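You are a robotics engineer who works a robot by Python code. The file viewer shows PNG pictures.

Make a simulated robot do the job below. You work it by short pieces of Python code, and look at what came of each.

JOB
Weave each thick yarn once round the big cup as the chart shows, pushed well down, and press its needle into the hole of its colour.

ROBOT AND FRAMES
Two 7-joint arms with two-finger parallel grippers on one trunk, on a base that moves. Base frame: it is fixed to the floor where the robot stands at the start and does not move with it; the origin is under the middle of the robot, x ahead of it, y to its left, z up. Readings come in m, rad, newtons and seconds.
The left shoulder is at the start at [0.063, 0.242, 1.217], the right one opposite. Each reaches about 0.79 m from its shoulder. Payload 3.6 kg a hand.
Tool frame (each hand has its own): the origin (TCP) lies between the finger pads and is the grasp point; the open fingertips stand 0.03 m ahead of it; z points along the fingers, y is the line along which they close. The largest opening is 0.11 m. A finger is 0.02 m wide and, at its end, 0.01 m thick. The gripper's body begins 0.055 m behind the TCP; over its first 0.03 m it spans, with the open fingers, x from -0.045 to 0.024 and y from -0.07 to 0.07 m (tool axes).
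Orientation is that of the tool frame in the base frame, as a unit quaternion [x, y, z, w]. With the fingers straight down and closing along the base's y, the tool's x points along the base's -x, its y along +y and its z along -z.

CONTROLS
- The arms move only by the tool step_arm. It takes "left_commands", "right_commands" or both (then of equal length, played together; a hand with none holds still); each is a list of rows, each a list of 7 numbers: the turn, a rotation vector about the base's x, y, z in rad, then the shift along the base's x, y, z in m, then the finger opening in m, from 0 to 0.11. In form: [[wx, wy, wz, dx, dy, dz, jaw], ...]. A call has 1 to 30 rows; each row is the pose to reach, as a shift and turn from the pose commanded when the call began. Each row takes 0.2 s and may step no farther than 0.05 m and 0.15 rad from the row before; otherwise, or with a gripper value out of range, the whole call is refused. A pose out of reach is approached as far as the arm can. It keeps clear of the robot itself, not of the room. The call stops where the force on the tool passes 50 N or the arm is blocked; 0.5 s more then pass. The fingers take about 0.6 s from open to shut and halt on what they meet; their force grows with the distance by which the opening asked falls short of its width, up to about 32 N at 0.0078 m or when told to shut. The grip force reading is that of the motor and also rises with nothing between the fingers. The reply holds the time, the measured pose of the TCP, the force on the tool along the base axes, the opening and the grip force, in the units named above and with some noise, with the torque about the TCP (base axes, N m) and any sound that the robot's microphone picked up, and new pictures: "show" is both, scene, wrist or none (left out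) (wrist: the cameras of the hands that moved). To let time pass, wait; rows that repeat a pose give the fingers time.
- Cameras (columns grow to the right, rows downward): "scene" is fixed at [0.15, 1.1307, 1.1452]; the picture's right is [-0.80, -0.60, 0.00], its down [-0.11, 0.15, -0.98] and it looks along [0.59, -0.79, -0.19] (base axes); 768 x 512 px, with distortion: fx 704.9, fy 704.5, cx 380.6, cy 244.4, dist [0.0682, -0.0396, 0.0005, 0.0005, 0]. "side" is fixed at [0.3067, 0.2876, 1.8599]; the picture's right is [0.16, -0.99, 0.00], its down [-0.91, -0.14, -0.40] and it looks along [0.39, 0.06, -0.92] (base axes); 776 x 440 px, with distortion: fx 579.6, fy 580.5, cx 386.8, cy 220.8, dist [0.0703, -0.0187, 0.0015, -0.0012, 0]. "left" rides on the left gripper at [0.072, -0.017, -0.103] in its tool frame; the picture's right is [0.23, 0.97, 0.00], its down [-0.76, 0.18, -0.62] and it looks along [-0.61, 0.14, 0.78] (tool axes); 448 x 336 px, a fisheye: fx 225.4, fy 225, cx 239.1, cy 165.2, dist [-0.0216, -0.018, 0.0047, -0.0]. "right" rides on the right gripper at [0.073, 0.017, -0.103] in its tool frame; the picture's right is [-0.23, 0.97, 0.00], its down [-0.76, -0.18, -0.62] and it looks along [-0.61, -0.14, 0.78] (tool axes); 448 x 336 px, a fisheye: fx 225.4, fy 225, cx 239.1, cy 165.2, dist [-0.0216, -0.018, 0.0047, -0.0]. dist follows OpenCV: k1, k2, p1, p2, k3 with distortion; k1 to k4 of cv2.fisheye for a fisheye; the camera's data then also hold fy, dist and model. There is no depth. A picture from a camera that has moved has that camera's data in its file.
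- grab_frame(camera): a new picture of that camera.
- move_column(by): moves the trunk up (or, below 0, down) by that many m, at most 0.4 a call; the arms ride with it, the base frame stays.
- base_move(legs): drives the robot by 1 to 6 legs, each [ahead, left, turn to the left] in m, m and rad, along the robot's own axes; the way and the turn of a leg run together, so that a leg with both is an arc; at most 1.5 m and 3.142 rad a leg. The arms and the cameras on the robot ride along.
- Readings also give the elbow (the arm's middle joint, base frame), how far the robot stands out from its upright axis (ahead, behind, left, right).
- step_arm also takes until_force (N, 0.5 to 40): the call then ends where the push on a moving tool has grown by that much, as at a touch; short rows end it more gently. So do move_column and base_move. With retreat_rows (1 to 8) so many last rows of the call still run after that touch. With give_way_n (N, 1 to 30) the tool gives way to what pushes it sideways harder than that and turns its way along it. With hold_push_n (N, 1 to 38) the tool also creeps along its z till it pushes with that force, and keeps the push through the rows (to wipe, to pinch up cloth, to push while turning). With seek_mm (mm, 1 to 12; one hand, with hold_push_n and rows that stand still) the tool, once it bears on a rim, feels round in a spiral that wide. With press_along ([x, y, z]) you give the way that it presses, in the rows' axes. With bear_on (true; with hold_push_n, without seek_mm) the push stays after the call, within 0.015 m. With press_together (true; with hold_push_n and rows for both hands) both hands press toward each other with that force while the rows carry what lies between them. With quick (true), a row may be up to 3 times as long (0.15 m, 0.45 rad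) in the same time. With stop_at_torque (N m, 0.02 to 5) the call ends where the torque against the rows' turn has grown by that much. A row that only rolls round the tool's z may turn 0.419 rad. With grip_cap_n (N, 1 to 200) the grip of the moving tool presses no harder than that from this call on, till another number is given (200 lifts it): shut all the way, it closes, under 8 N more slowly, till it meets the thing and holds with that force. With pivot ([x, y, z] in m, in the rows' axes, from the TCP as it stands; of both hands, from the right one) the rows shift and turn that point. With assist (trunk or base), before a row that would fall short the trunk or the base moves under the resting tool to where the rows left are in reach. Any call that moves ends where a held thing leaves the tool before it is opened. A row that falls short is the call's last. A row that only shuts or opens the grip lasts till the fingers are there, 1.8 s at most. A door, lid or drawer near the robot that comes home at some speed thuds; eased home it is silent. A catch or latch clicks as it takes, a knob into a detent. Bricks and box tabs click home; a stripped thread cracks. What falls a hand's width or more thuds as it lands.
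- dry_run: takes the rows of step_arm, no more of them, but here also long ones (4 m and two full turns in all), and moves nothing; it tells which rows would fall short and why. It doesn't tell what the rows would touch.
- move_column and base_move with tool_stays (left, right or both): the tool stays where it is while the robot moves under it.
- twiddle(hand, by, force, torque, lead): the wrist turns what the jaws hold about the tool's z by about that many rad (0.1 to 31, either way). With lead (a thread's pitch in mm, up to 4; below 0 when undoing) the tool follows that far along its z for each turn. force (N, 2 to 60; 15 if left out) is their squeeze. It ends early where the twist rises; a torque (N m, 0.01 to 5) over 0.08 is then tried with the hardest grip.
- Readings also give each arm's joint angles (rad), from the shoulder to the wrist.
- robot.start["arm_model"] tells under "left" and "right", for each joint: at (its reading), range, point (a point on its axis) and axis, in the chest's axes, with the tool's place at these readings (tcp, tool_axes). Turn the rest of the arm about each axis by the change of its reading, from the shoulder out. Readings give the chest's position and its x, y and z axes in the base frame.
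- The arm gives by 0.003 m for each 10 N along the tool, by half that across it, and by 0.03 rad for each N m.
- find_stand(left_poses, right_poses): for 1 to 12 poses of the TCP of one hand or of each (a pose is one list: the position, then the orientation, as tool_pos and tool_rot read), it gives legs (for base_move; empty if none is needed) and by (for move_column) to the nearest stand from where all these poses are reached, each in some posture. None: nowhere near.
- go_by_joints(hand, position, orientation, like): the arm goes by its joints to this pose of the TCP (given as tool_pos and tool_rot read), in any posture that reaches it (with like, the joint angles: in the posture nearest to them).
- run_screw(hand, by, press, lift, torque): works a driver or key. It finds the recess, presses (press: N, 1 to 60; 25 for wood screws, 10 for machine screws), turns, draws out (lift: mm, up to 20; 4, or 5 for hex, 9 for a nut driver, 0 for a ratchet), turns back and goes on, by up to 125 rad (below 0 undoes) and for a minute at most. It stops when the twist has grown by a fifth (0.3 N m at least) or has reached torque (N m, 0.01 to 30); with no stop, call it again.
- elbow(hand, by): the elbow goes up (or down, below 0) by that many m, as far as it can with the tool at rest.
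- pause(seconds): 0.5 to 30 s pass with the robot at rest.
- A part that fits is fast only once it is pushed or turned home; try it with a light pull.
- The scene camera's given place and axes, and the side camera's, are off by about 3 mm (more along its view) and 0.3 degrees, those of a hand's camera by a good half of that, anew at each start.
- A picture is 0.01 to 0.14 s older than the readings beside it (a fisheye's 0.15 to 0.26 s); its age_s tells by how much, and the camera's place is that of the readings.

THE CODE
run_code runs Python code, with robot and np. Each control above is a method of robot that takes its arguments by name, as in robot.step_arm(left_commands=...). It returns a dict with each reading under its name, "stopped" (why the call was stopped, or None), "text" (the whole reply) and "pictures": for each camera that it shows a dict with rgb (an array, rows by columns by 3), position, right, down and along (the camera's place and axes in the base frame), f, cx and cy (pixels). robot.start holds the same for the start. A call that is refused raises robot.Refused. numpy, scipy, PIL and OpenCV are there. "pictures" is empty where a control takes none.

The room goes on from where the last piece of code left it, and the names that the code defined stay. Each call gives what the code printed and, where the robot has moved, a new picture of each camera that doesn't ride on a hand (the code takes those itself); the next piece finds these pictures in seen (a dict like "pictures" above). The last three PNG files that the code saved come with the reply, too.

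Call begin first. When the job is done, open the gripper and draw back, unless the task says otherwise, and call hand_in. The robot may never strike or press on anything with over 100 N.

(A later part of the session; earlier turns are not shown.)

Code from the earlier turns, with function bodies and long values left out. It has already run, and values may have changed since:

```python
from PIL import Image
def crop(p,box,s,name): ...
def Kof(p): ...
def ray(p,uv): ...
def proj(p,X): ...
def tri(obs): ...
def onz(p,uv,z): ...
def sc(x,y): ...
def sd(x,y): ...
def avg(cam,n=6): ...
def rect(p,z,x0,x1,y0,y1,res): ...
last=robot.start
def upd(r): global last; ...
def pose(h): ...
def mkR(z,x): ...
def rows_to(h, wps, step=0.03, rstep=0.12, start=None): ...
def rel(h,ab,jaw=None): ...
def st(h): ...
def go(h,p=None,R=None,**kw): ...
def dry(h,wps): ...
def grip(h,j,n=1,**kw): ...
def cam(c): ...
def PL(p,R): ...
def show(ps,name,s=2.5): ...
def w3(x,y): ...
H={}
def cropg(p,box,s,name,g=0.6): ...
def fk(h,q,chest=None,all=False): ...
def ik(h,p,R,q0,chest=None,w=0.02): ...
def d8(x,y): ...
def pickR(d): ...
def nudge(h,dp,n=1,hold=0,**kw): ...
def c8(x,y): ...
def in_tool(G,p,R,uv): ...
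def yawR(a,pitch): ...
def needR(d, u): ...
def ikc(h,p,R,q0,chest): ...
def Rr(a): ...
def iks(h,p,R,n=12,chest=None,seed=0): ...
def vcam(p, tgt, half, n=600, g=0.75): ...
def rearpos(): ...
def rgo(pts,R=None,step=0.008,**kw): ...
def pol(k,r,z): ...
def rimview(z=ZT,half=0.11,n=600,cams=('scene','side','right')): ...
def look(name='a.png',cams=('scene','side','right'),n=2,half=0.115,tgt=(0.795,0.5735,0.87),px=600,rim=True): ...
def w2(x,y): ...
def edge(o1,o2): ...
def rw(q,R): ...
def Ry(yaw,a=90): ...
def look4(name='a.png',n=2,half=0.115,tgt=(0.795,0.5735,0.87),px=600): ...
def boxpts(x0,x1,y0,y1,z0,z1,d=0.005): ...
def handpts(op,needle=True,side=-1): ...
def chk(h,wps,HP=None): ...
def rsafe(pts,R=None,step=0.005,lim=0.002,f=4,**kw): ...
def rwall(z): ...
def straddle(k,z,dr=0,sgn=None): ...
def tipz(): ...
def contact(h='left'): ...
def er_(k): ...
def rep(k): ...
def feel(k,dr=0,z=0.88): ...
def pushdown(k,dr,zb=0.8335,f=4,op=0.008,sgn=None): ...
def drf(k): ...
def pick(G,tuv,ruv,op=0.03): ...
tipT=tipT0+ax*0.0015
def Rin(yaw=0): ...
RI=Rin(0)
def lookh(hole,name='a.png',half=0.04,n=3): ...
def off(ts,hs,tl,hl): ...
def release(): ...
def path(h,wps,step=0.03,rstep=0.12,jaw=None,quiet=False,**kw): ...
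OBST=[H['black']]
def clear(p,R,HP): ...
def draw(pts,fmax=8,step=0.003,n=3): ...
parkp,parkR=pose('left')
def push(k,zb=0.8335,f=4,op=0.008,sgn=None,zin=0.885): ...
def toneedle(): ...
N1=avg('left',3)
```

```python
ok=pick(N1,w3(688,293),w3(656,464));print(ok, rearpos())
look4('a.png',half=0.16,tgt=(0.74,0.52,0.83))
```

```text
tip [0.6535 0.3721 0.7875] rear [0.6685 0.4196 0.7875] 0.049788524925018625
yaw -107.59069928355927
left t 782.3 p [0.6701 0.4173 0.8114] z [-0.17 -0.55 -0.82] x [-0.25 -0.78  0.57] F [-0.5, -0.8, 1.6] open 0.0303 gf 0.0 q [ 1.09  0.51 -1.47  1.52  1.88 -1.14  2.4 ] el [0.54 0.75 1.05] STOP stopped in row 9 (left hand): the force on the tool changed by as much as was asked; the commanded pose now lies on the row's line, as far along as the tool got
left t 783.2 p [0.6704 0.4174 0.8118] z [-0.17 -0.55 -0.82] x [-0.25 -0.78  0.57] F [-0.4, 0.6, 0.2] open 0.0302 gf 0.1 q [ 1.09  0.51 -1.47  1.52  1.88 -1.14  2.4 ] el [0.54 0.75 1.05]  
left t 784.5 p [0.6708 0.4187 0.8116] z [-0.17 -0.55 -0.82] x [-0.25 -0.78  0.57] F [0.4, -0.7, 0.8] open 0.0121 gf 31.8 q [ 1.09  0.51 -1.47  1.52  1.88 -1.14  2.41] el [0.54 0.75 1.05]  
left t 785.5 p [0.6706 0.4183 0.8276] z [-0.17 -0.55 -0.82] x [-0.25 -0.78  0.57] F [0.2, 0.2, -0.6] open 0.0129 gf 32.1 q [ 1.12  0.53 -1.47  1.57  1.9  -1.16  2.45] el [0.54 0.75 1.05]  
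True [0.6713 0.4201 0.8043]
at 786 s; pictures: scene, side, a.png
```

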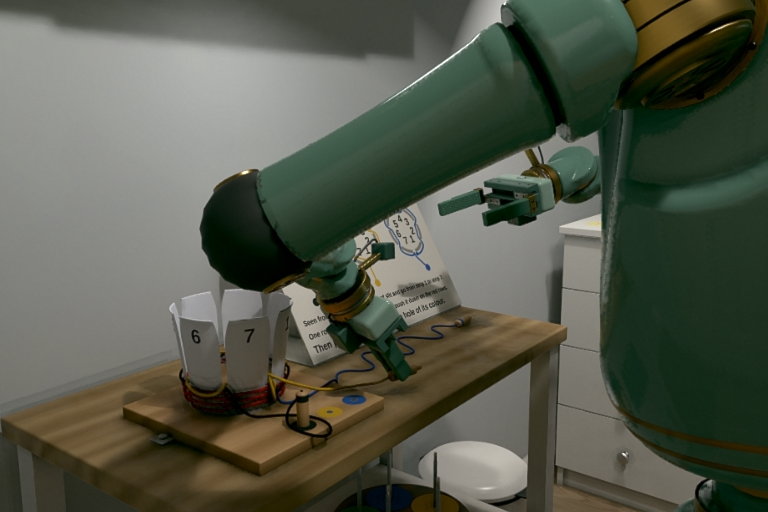

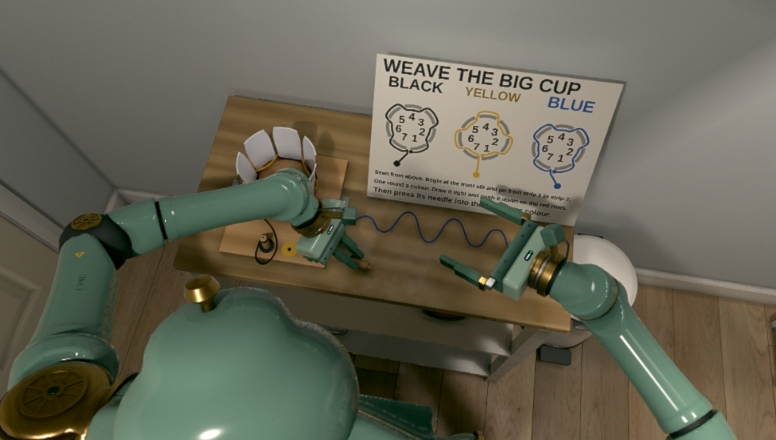

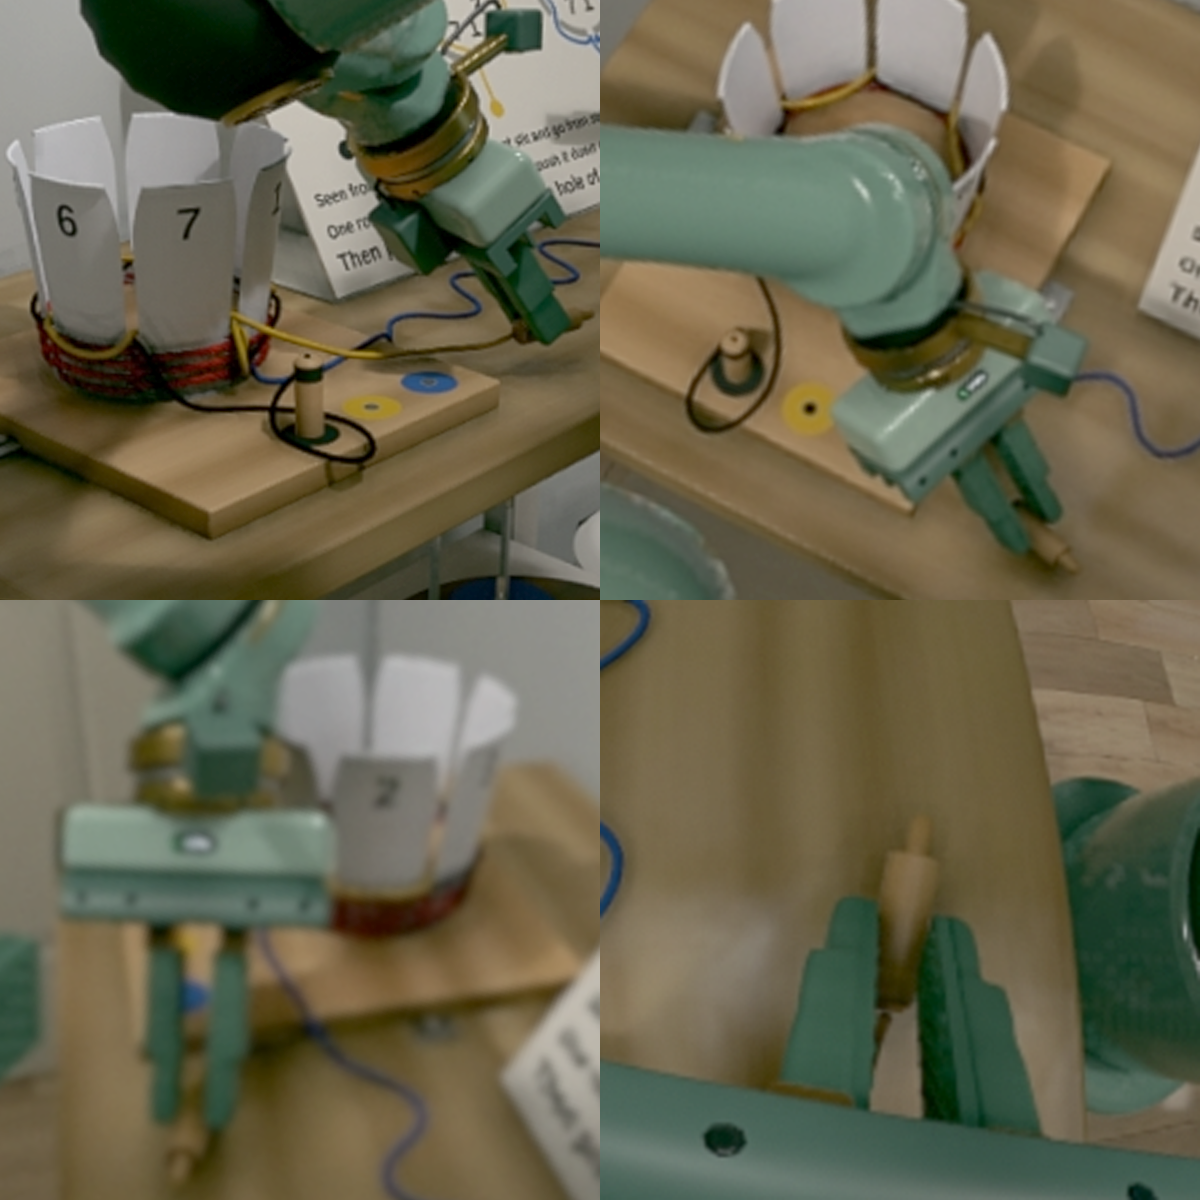

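```python
RW=Ry(-110,90)
rsafe([[0.662,0.425,0.82]])
draw([[0.648,0.39,0.822]],fmax=6)
look('a.png',rim=False,half=0.12,tgt=(0.78,0.56,0.85))
```

```text
clearance cup,table,chart,wall,shelf [0.0085 0.0211 0.1018 0.2473 0.3843]
left t 786.8 p [0.6613 0.4218 0.8443] z [-0.2  -0.54 -0.82] x [-0.28 -0.77  0.57] F [0.0, -0.7, -0.9] open 0.0135 gf 0.7 q [ 1.14  0.56 -1.47  1.63  1.93 -1.2   2.46] el [0.54 0.77 1.06]  
rear [0.662  0.4235 0.821 ]
clearance cup,table,chart,wall,shelf [0.0184 0.0341 0.1105 0.2505 0.3823]
[1.3, 0.8, 1.5, 3.6, 5.1]
left t 791.8 p [0.6456 0.3889 0.8439] z [-0.2  -0.53 -0.82] x [-0.28 -0.77  0.57] F [1.9, 4.7, 0.7] open 0.0132 gf 32.5 q [ 1.15  0.48 -1.5   1.65  1.86 -1.17  2.56] el [0.55 0.75 1.06]  
[0.6462 0.3907 0.8206]
at 792 s; pictures: scene, side, a.png
```

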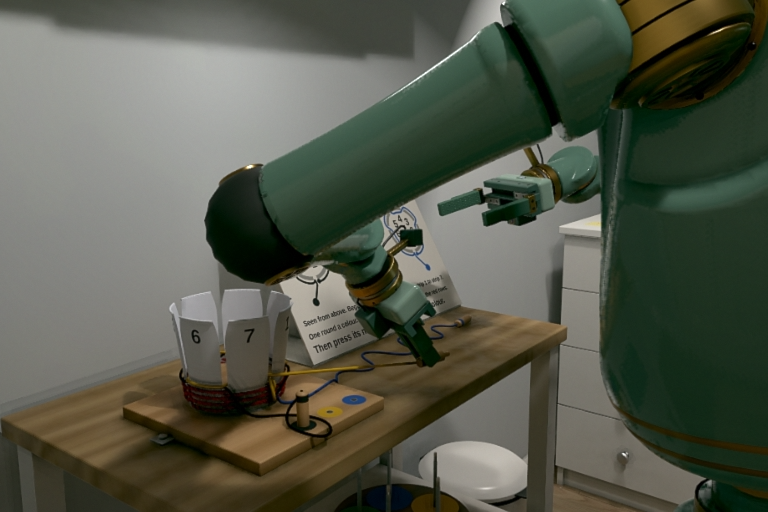

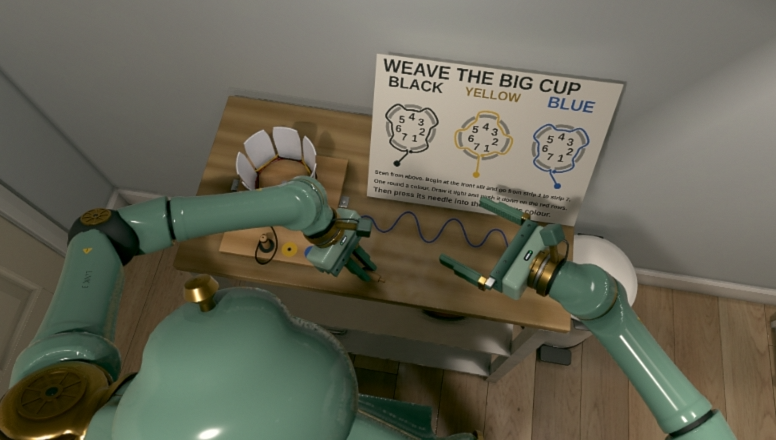

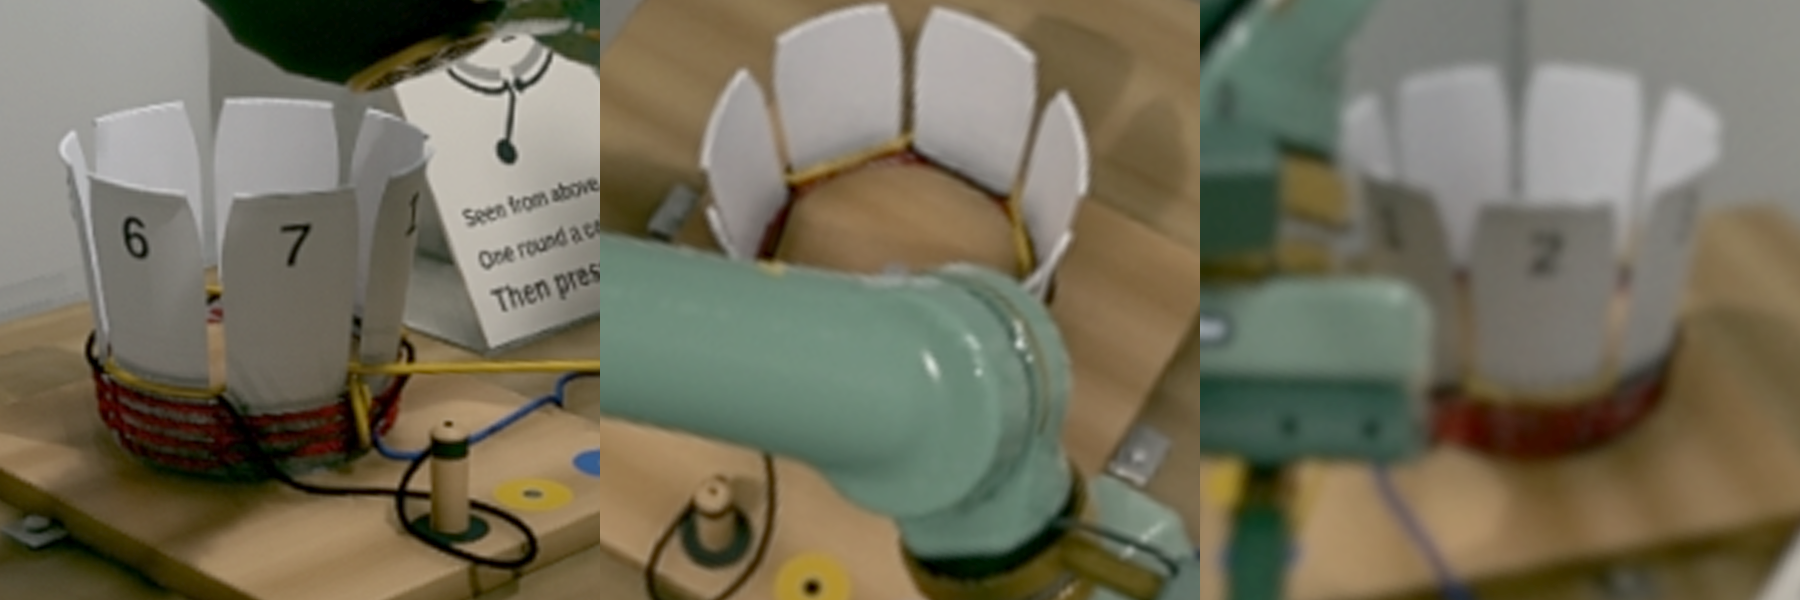

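```python
S=avg('scene',6);V=vcam(S,(0.7995,0.5735,0.825),0.09,1200,0.7);Image.fromarray(V['rgb'][300:900]).save('a.png')
S2=avg('side',6);V2=vcam(S2,(0.7995,0.5735,0.83),0.10,1000,0.8);Image.fromarray(V2['rgb']).save('b.png')
print(robot.pause(seconds=0.5)['left_ft_force'])
```

```text
[2.5, 5.0, 0.5]
at 792 s; pictures: scene, side, a.png, b.png
```

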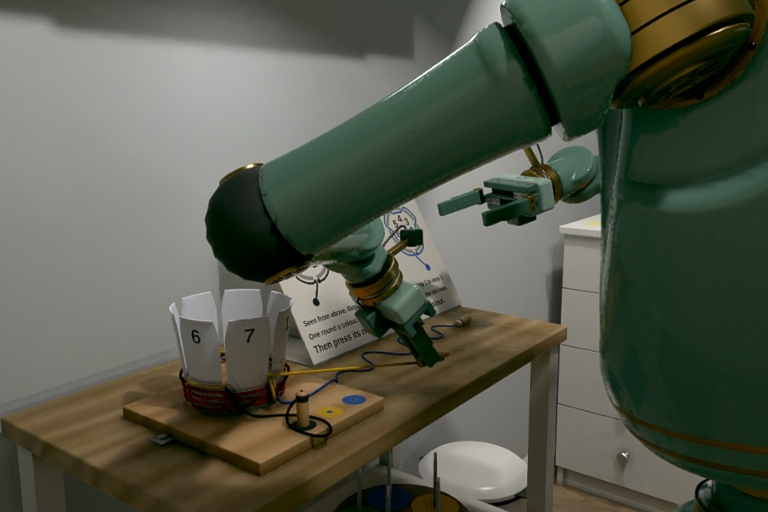

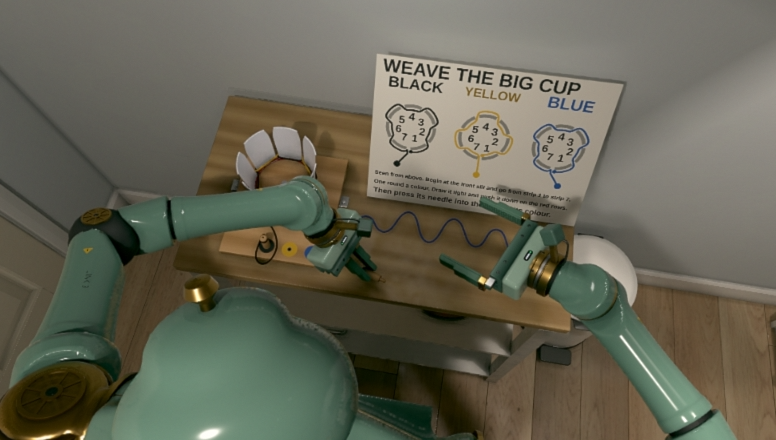

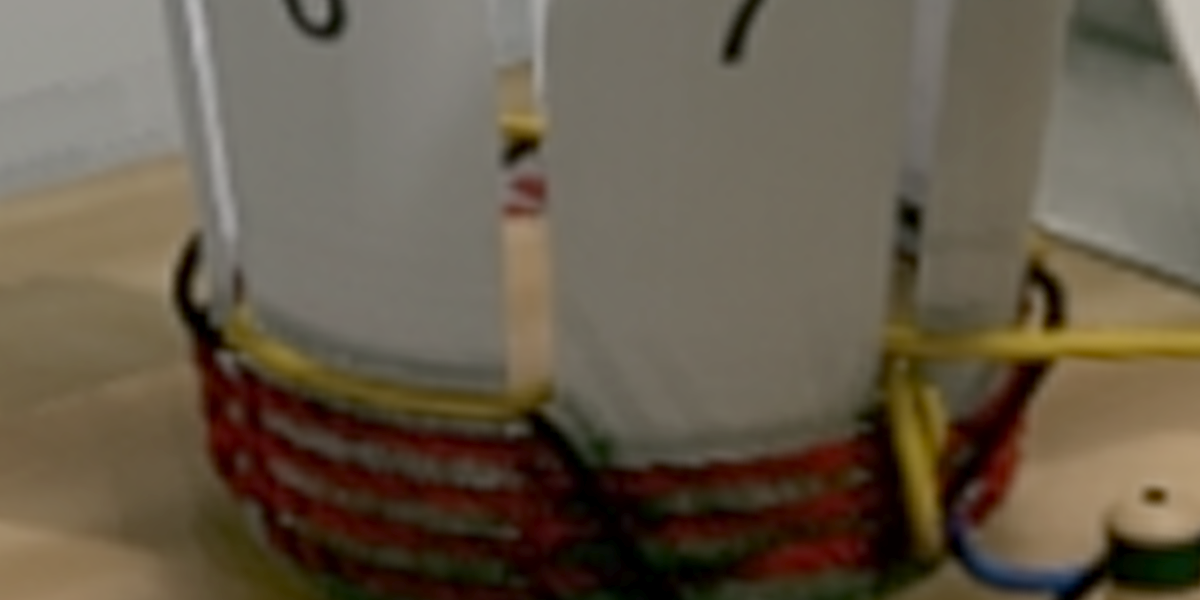

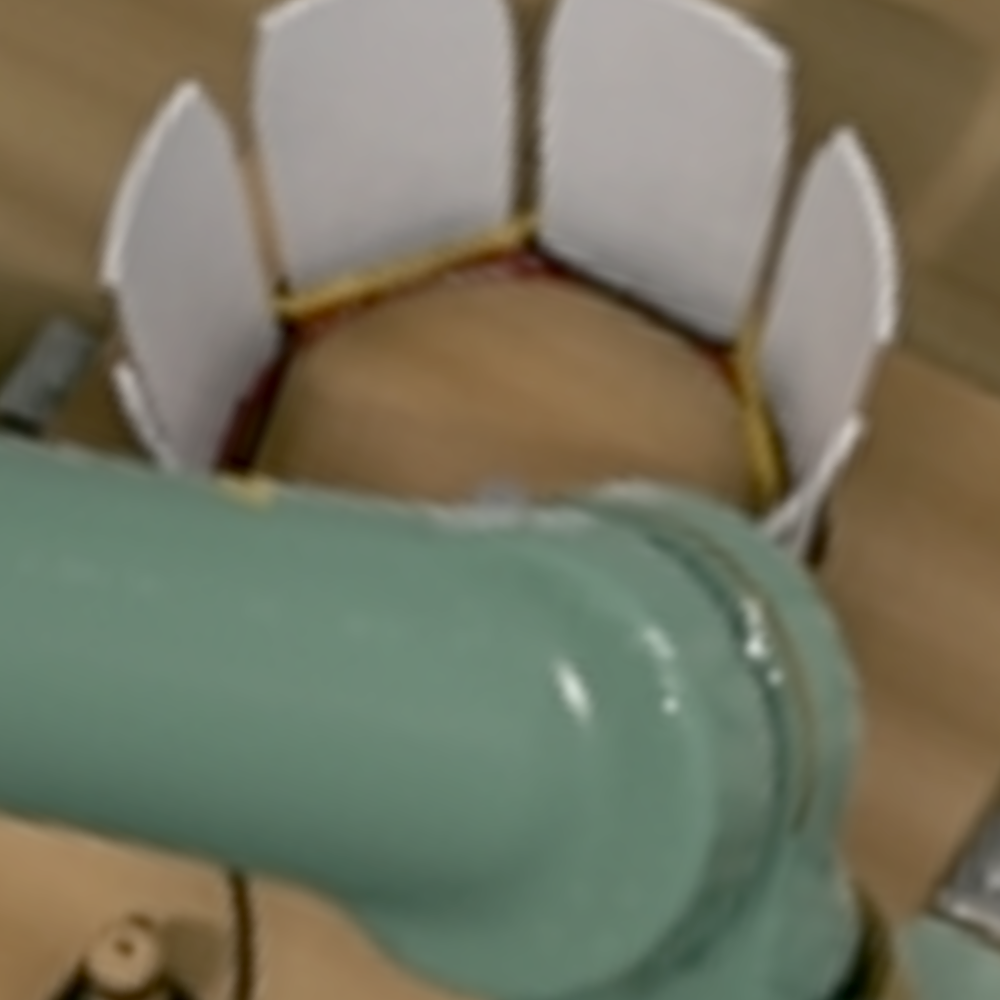

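```python
RW=Ry(-108,90)
rsafe([[0.648,0.40,0.823],[0.635,0.42,0.86]],f=8)
print(last['base position'] if 'base position' in last else [k for k in last.keys()])
```

```text
clearance cup,table,chart,wall,shelf [0.0388 0.0348 0.1155 0.266  0.3443]
left t 794.9 p [0.633  0.4173 0.8834] z [-0.17 -0.55 -0.82] x [-0.25 -0.78  0.58] F [-0.8, -0.1, 0.8] open 0.0132 gf 32.0 q [ 1.2   0.62 -1.49  1.84  1.87 -1.18  2.67] el [0.54 0.78 1.08]  
rear [0.6336 0.4189 0.8601]
['stopped', 'text', 't', 'left_tool_pos', 'left_tool_rot', 'left_ft_force', 'left_moment', 'left_opening', 'left_gripper_force', 'left_joint angles', 'left_elbow', 'right_tool_pos', 'right_tool_rot', 'right_ft_force', 'right_moment', 'right_opening', 'right_gripper_force', 'right_joint angles', 'right_elbow', "left joints allow a turn about the tool's z of", 'trunk travel left (down, up)', 'robot x, y, heading', 'stands out', 'chest position', 'chest axes', 'pictures']
at 795 s; pictures: scene, side
```

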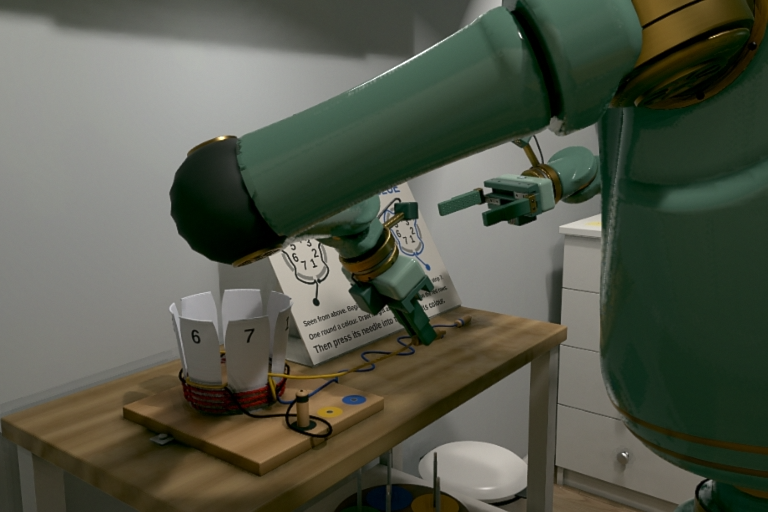

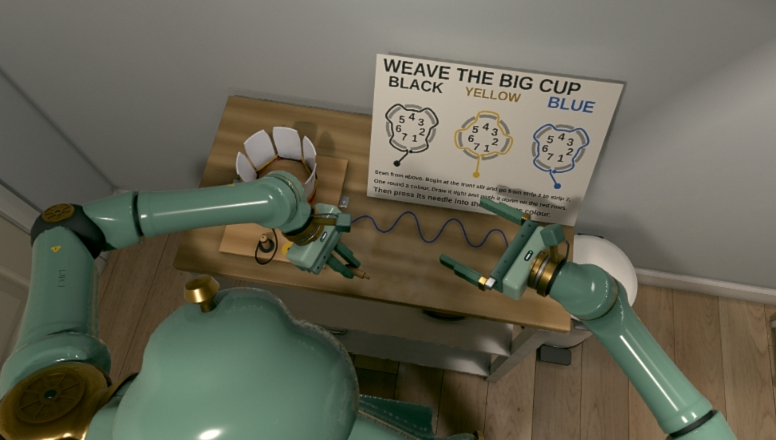

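```python
print(last['robot x, y, heading'])
x,y,hd=last['robot x, y, heading']
r=upd(robot.base_move(legs=[[0.14-x,0.35-y,-hd]],tool_stays='left'));print(r['stopped'],r['robot x, y, heading']);st('left');st('right')
W=[rw([0.62,0.46,0.89],needR([-0.2,-0.85,-0.5],[0.5,0,-0.6])), rw([0.605,0.51,0.90],needR([-0.1,-0.4,-0.9],[1,-0.2,0])), rw([0.60,0.55,0.89],RI)]
chk('left',W);dry('left',W)
```

```text
[0.2389, 0.386, -0.005]
None [0.1366, 0.3493, 0.0]
left t 798.0 p [0.6336 0.4173 0.8834] z [-0.18 -0.55 -0.82] x [-0.25 -0.78  0.58] F [0.2, -0.3, -0.6] open 0.0132 gf 31.5 q [ 1.25  0.53 -1.41  1.4   2.15 -1.35  2.35] el [0.46 0.72 1.09]  
right t 798.0 p [0.5712 0.1667 1.0018] z [ 0.42  0.88 -0.23] x [0.1  0.2  0.97] F [-0.3, 0.3, -0.6] open 0.1099 gf 0.0 q [ 0.28  1.11 -0.48  2.12 -1.19  0.55 -1.25] el [ 0.25 -0.17  1.06]  
clearance cup,table,chart,wall,shelf [0.0508 0.058  0.1569 0.2887 0.3112]
8 every row is in reach
at 798 s; pictures: scene, side
```

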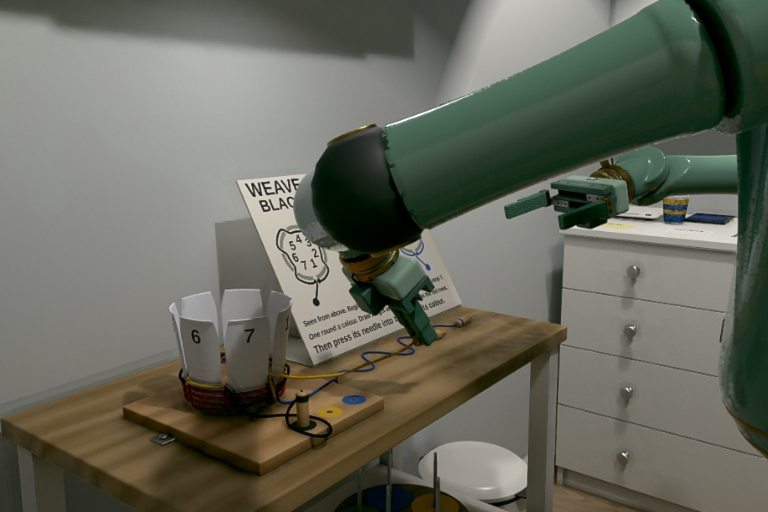

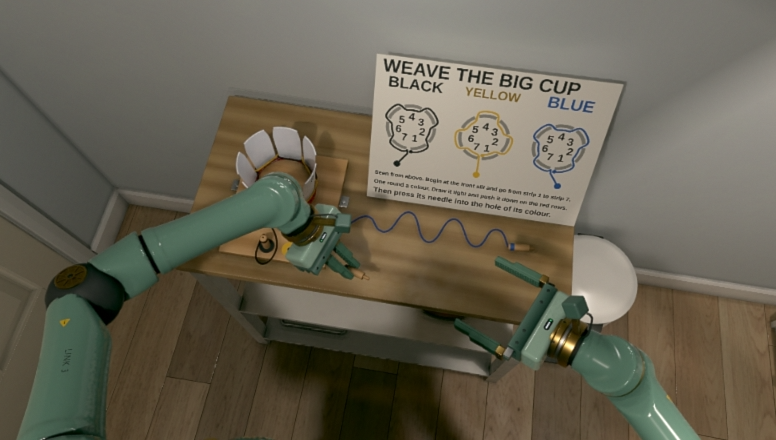

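```python
path('left',W,step=0.008,rstep=0.06,until_force=4);print(rearpos())
RW=RI
go('right',[0.66,0.31,0.92],mkR([0.2,0.9,-0.3],[0,0,1]))
look4('a.png',half=0.11,tgt=(0.68,0.54,0.83))
```

```text
left t 807.4 p [0.5771 0.5501 0.8889] z [ 0.82 -0.   -0.57] x [-0.57 -0.   -0.82] F [0.2, -0.5, -0.2] open 0.0132 gf 31.9 q [ 1.07  0.94 -1.73  2.29  0.33 -1.62  2.19] el [0.37 0.82 1.08]  
[0.6004 0.5501 0.8909]
right t 809.3 p [0.6578 0.3089 0.9214] z [ 0.21  0.93 -0.31] x [0.07 0.3  0.95] F [-0.5, -0.5, -0.5] open 0.1099 gf 0.0 q [ 0.78  0.56 -0.91  1.54 -1.47  0.83 -1.38] el [ 0.38 -0.04  1.  ]
at 809 s; pictures: scene, side, a.png
```

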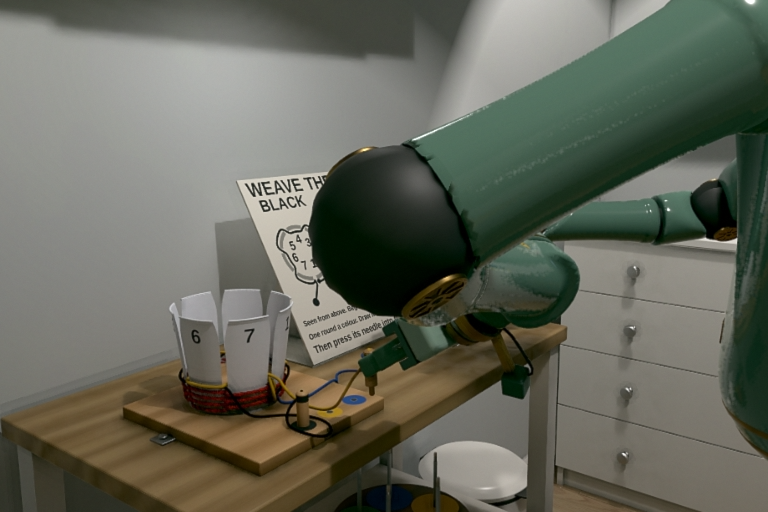

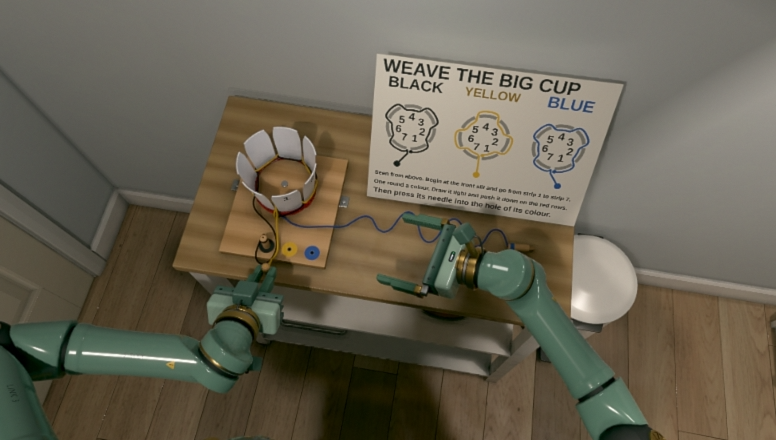

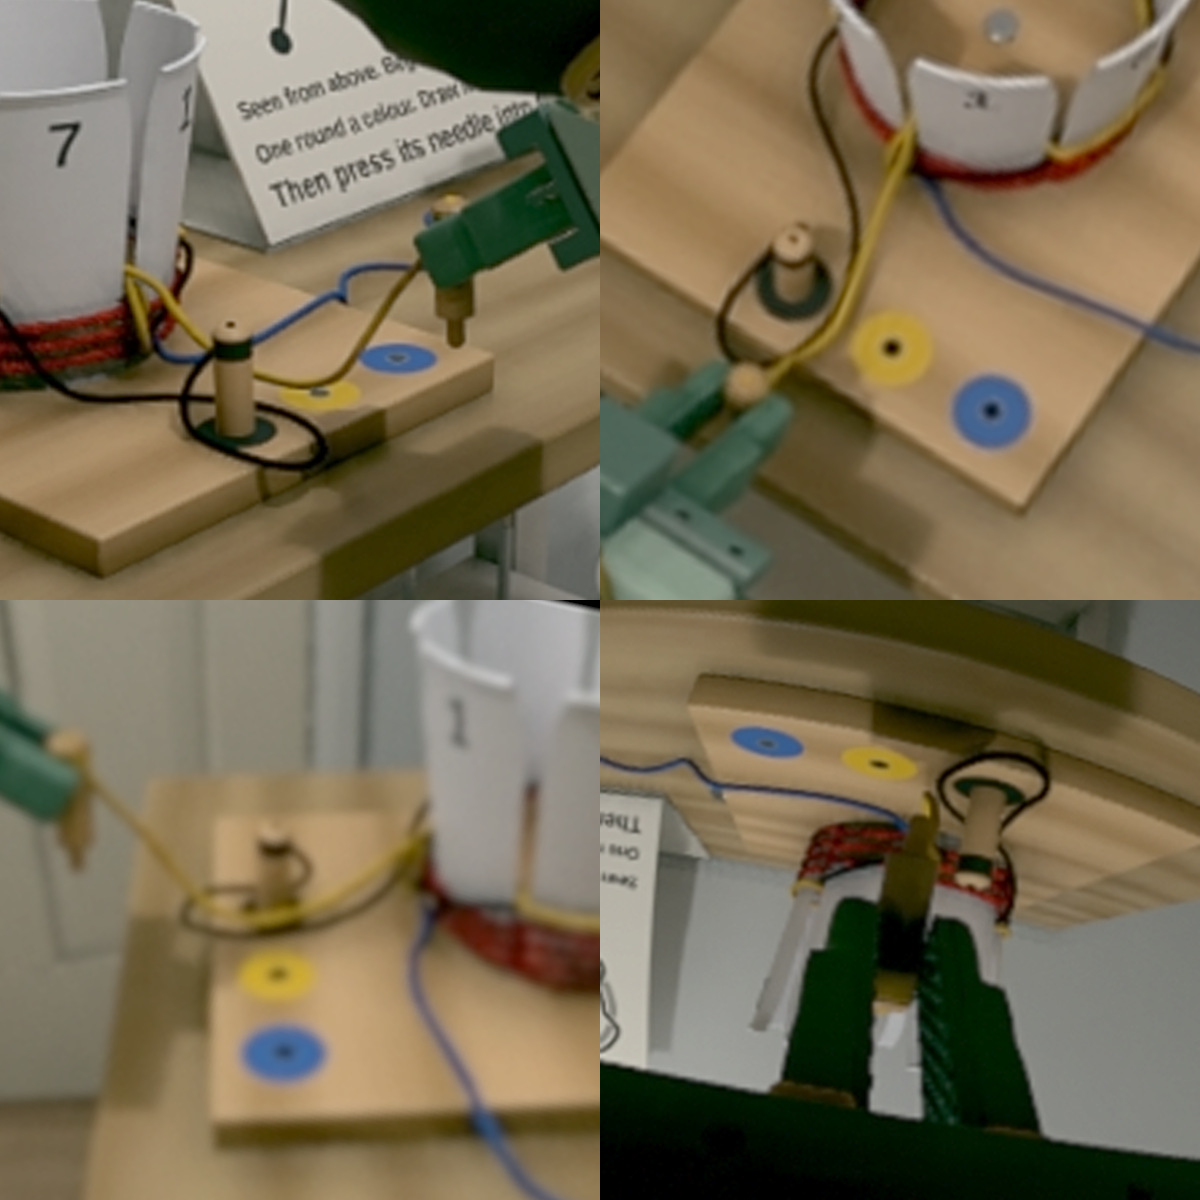

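```python
h=np.array(H['yellow'])
rsafe([[0.61,0.552,0.865],[0.635,0.53,0.858],[0.66,0.528,0.857],[h[0],h[1],0.856]],step=0.004)
lookh([h[0],h[1],0.794])
```

```text
clearance cup,table,chart,wall,shelf [0.0205 0.009  0.1841 0.3327 0.392 ]
left t 815.2 p [0.649  0.5384 0.8554] z [ 0.82 -0.   -0.57] x [-0.57 -0.   -0.82] F [0.2, 0.0, -0.6] open 0.0132 gf 32.1 q [ 1.14  0.79 -1.74  1.98  0.33 -1.4   2.12] el [0.41 0.79 1.08]  
rear [0.6723 0.5384 0.8572]
at 815 s; pictures: scene, side, a.png
```

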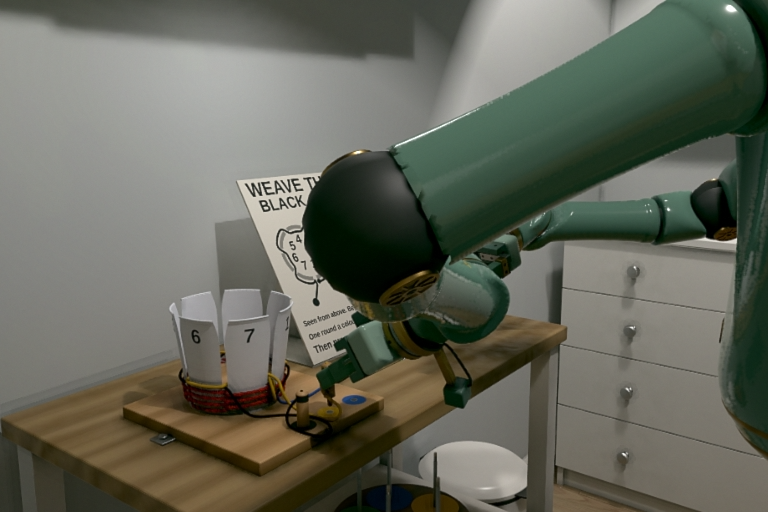

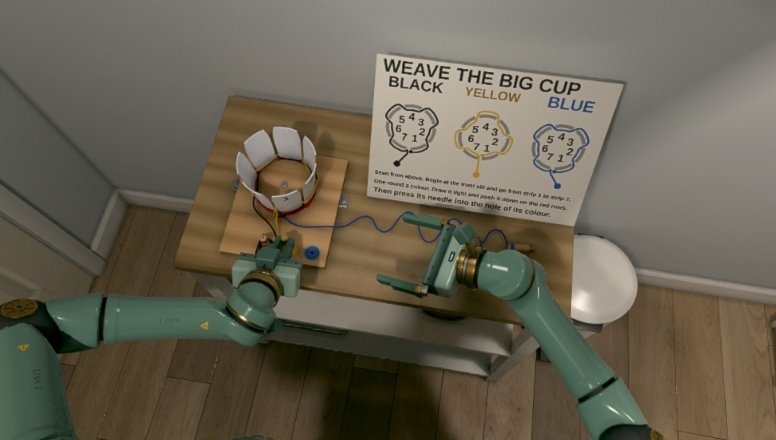

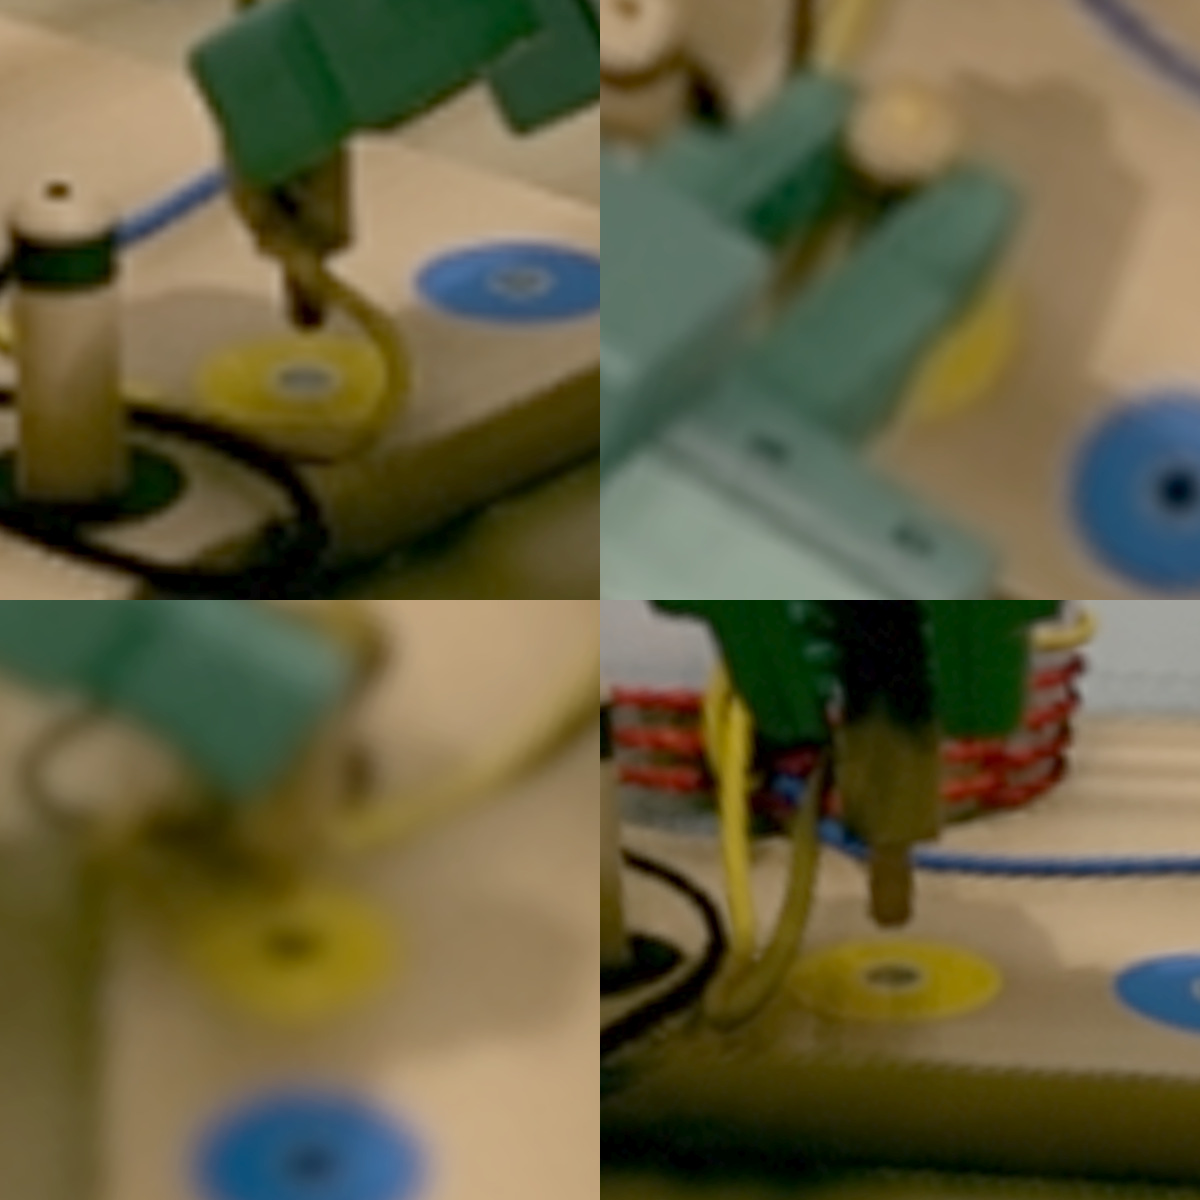

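```python
d=off((307,322),(305,379),(891,919),(893,976))
nudge('left',[d[0],d[1],-0.004],2)
def tipn(): p,R=pose('left');return p+R.apply(tipT)
for i in range(14):
    upd(robot.step_arm(left_commands=[[0,0,0,0,0,-0.0008,0],[0,0,0,0,0,-0.0016,0],[0,0,0,0,0,-0.0016,0]],until_force=10))
    F=last['left_ft_force'];print(tipn().round(4),F,last['stopped'])
    if F[2]>13 or tipn()[2]<0.779 or np.hypot(F[0],F[1])>8: break
lookh([h[0],h[1],0.794])
```

```text
tip [0.6702 0.5396 0.8038] [1.1, 1.1] hole [0.6707 0.5394 0.7954] [1.8, 1.8] hole-tip [ 0.0005 -0.0002 -0.0084]
left t 816.0 p [0.6503 0.5396 0.8505] z [ 0.82 -0.   -0.57] x [-0.57 -0.   -0.82] F [-0.2, -0.1, 0.0] open 0.0132 gf 31.7 q [ 1.13  0.79 -1.74  1.96  0.31 -1.39  2.12] el [0.41 0.79 1.07]  
[0.6731 0.5392 0.7997] [-0.8, 0.3, -0.5] None
[0.6729 0.5394 0.7966] [-0.2, -0.2, 0.1] None
[0.6737 0.5395 0.7949] [-0.1, 1.0, 0.4] None
[0.6729 0.5385 0.795 ] [0.4, -1.5, 0.6] None
[0.6741 0.5388 0.7917] [1.9, -1.7, 2.0] None
[0.673  0.539  0.7913] [-0.4, -0.8, 3.6] None
[0.6734 0.5396 0.791 ] [0.4, -0.9, 4.3] None
[0.6732 0.538  0.7897] [-0.7, -2.2, 6.3] None
[0.673  0.538  0.7894] [-1.7, -2.3, 7.1] None
[0.6721 0.5388 0.7866] [-1.0, -2.3, 6.9] None
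[0.6733 0.5384 0.7855] [-0.2, -2.6, 6.6] None
[0.6728 0.5394 0.7857] [0.1, -1.4, 9.2] None
[0.6728 0.5394 0.7856] [-1.0, -0.2, 11.5] None
[0.6727 0.5395 0.7855] [-0.9, -0.4, 14.2] None
at 828 s; pictures: scene, side, a.png
```

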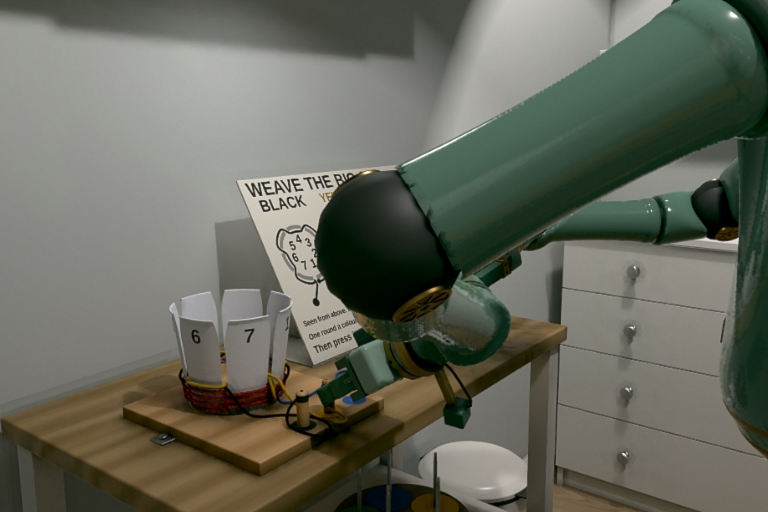

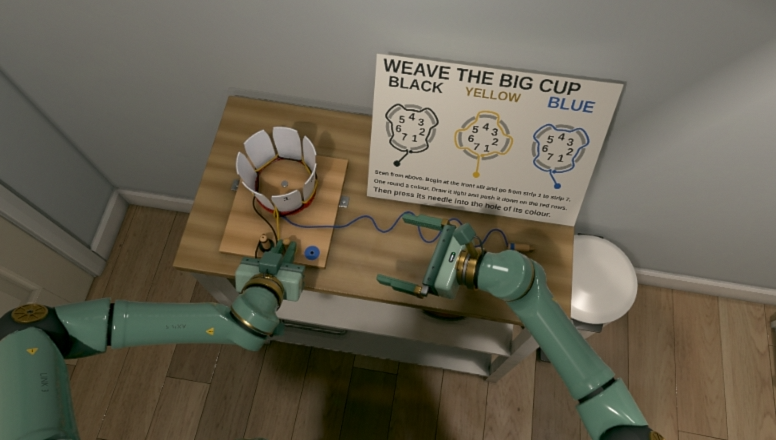

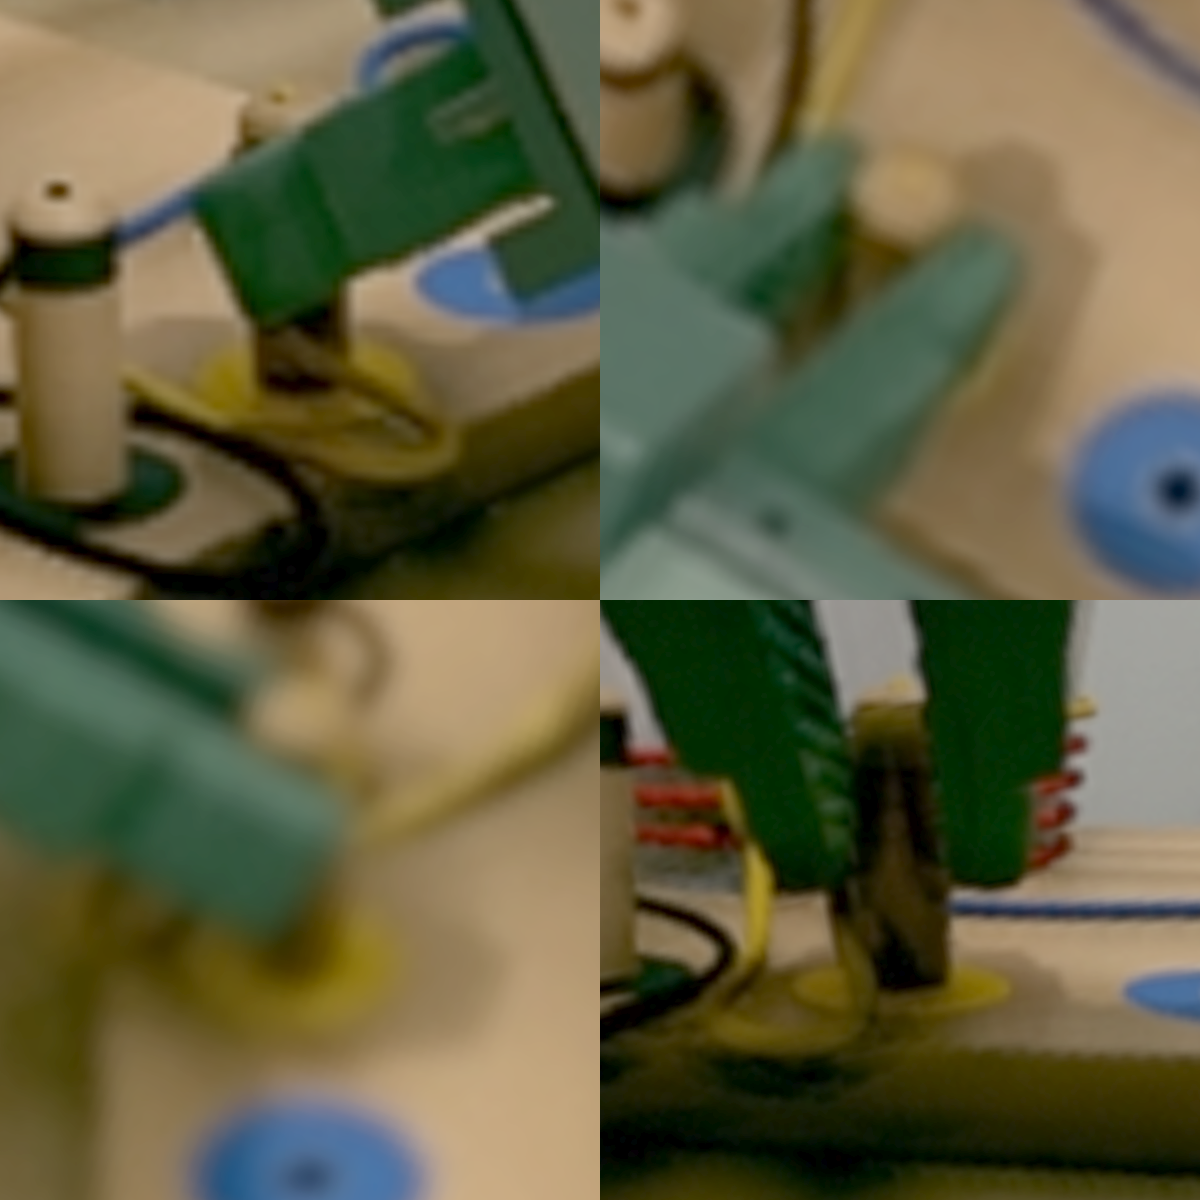

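```python
release()
OBST.append(H['yellow'])
nudge('left',[-0.01,0,0.04],3)
lookh([h[0],0.56,0.80],half=0.055)
```

```text
left t 828.5 p [0.649  0.5395 0.8356] z [ 0.82 -0.   -0.57] x [-0.57  0.   -0.82] F [-0.6, -1.8, 8.0] open 0.0132 gf 32.0 q [ 1.1   0.77 -1.74  1.92  0.26 -1.36  2.13] el [0.4  0.79 1.06]  
left t 830.1 p [0.6502 0.5383 0.8363] z [ 0.82 -0.   -0.57] x [-0.57  0.   -0.82] F [-0.5, 0.4, 0.6] open 0.0238 gf 0.0 q [ 1.09  0.77 -1.74  1.92  0.26 -1.36  2.13] el [0.4  0.79 1.06]  
left t 832.8 p [0.6077 0.5407 0.8654] z [ 0.81 -0.   -0.58] x [-0.58  0.   -0.81] F [0.0, 0.4, -0.7] open 0.0238 gf 0.0 q [ 1.06  0.85 -1.7   2.13  0.32 -1.52  2.13] el [0.38 0.81 1.06]  
left t 833.8 p [0.5987 0.5396 0.9066] z [ 0.81 -0.   -0.58] x [-0.58  0.   -0.81] F [0.3, 0.8, -0.1] open 0.0238 gf 0.1 q [ 1.11  0.9  -1.66  2.27  0.45 -1.64  2.12] el [0.39 0.82 1.08]
at 834 s; pictures: scene, side, a.png
```

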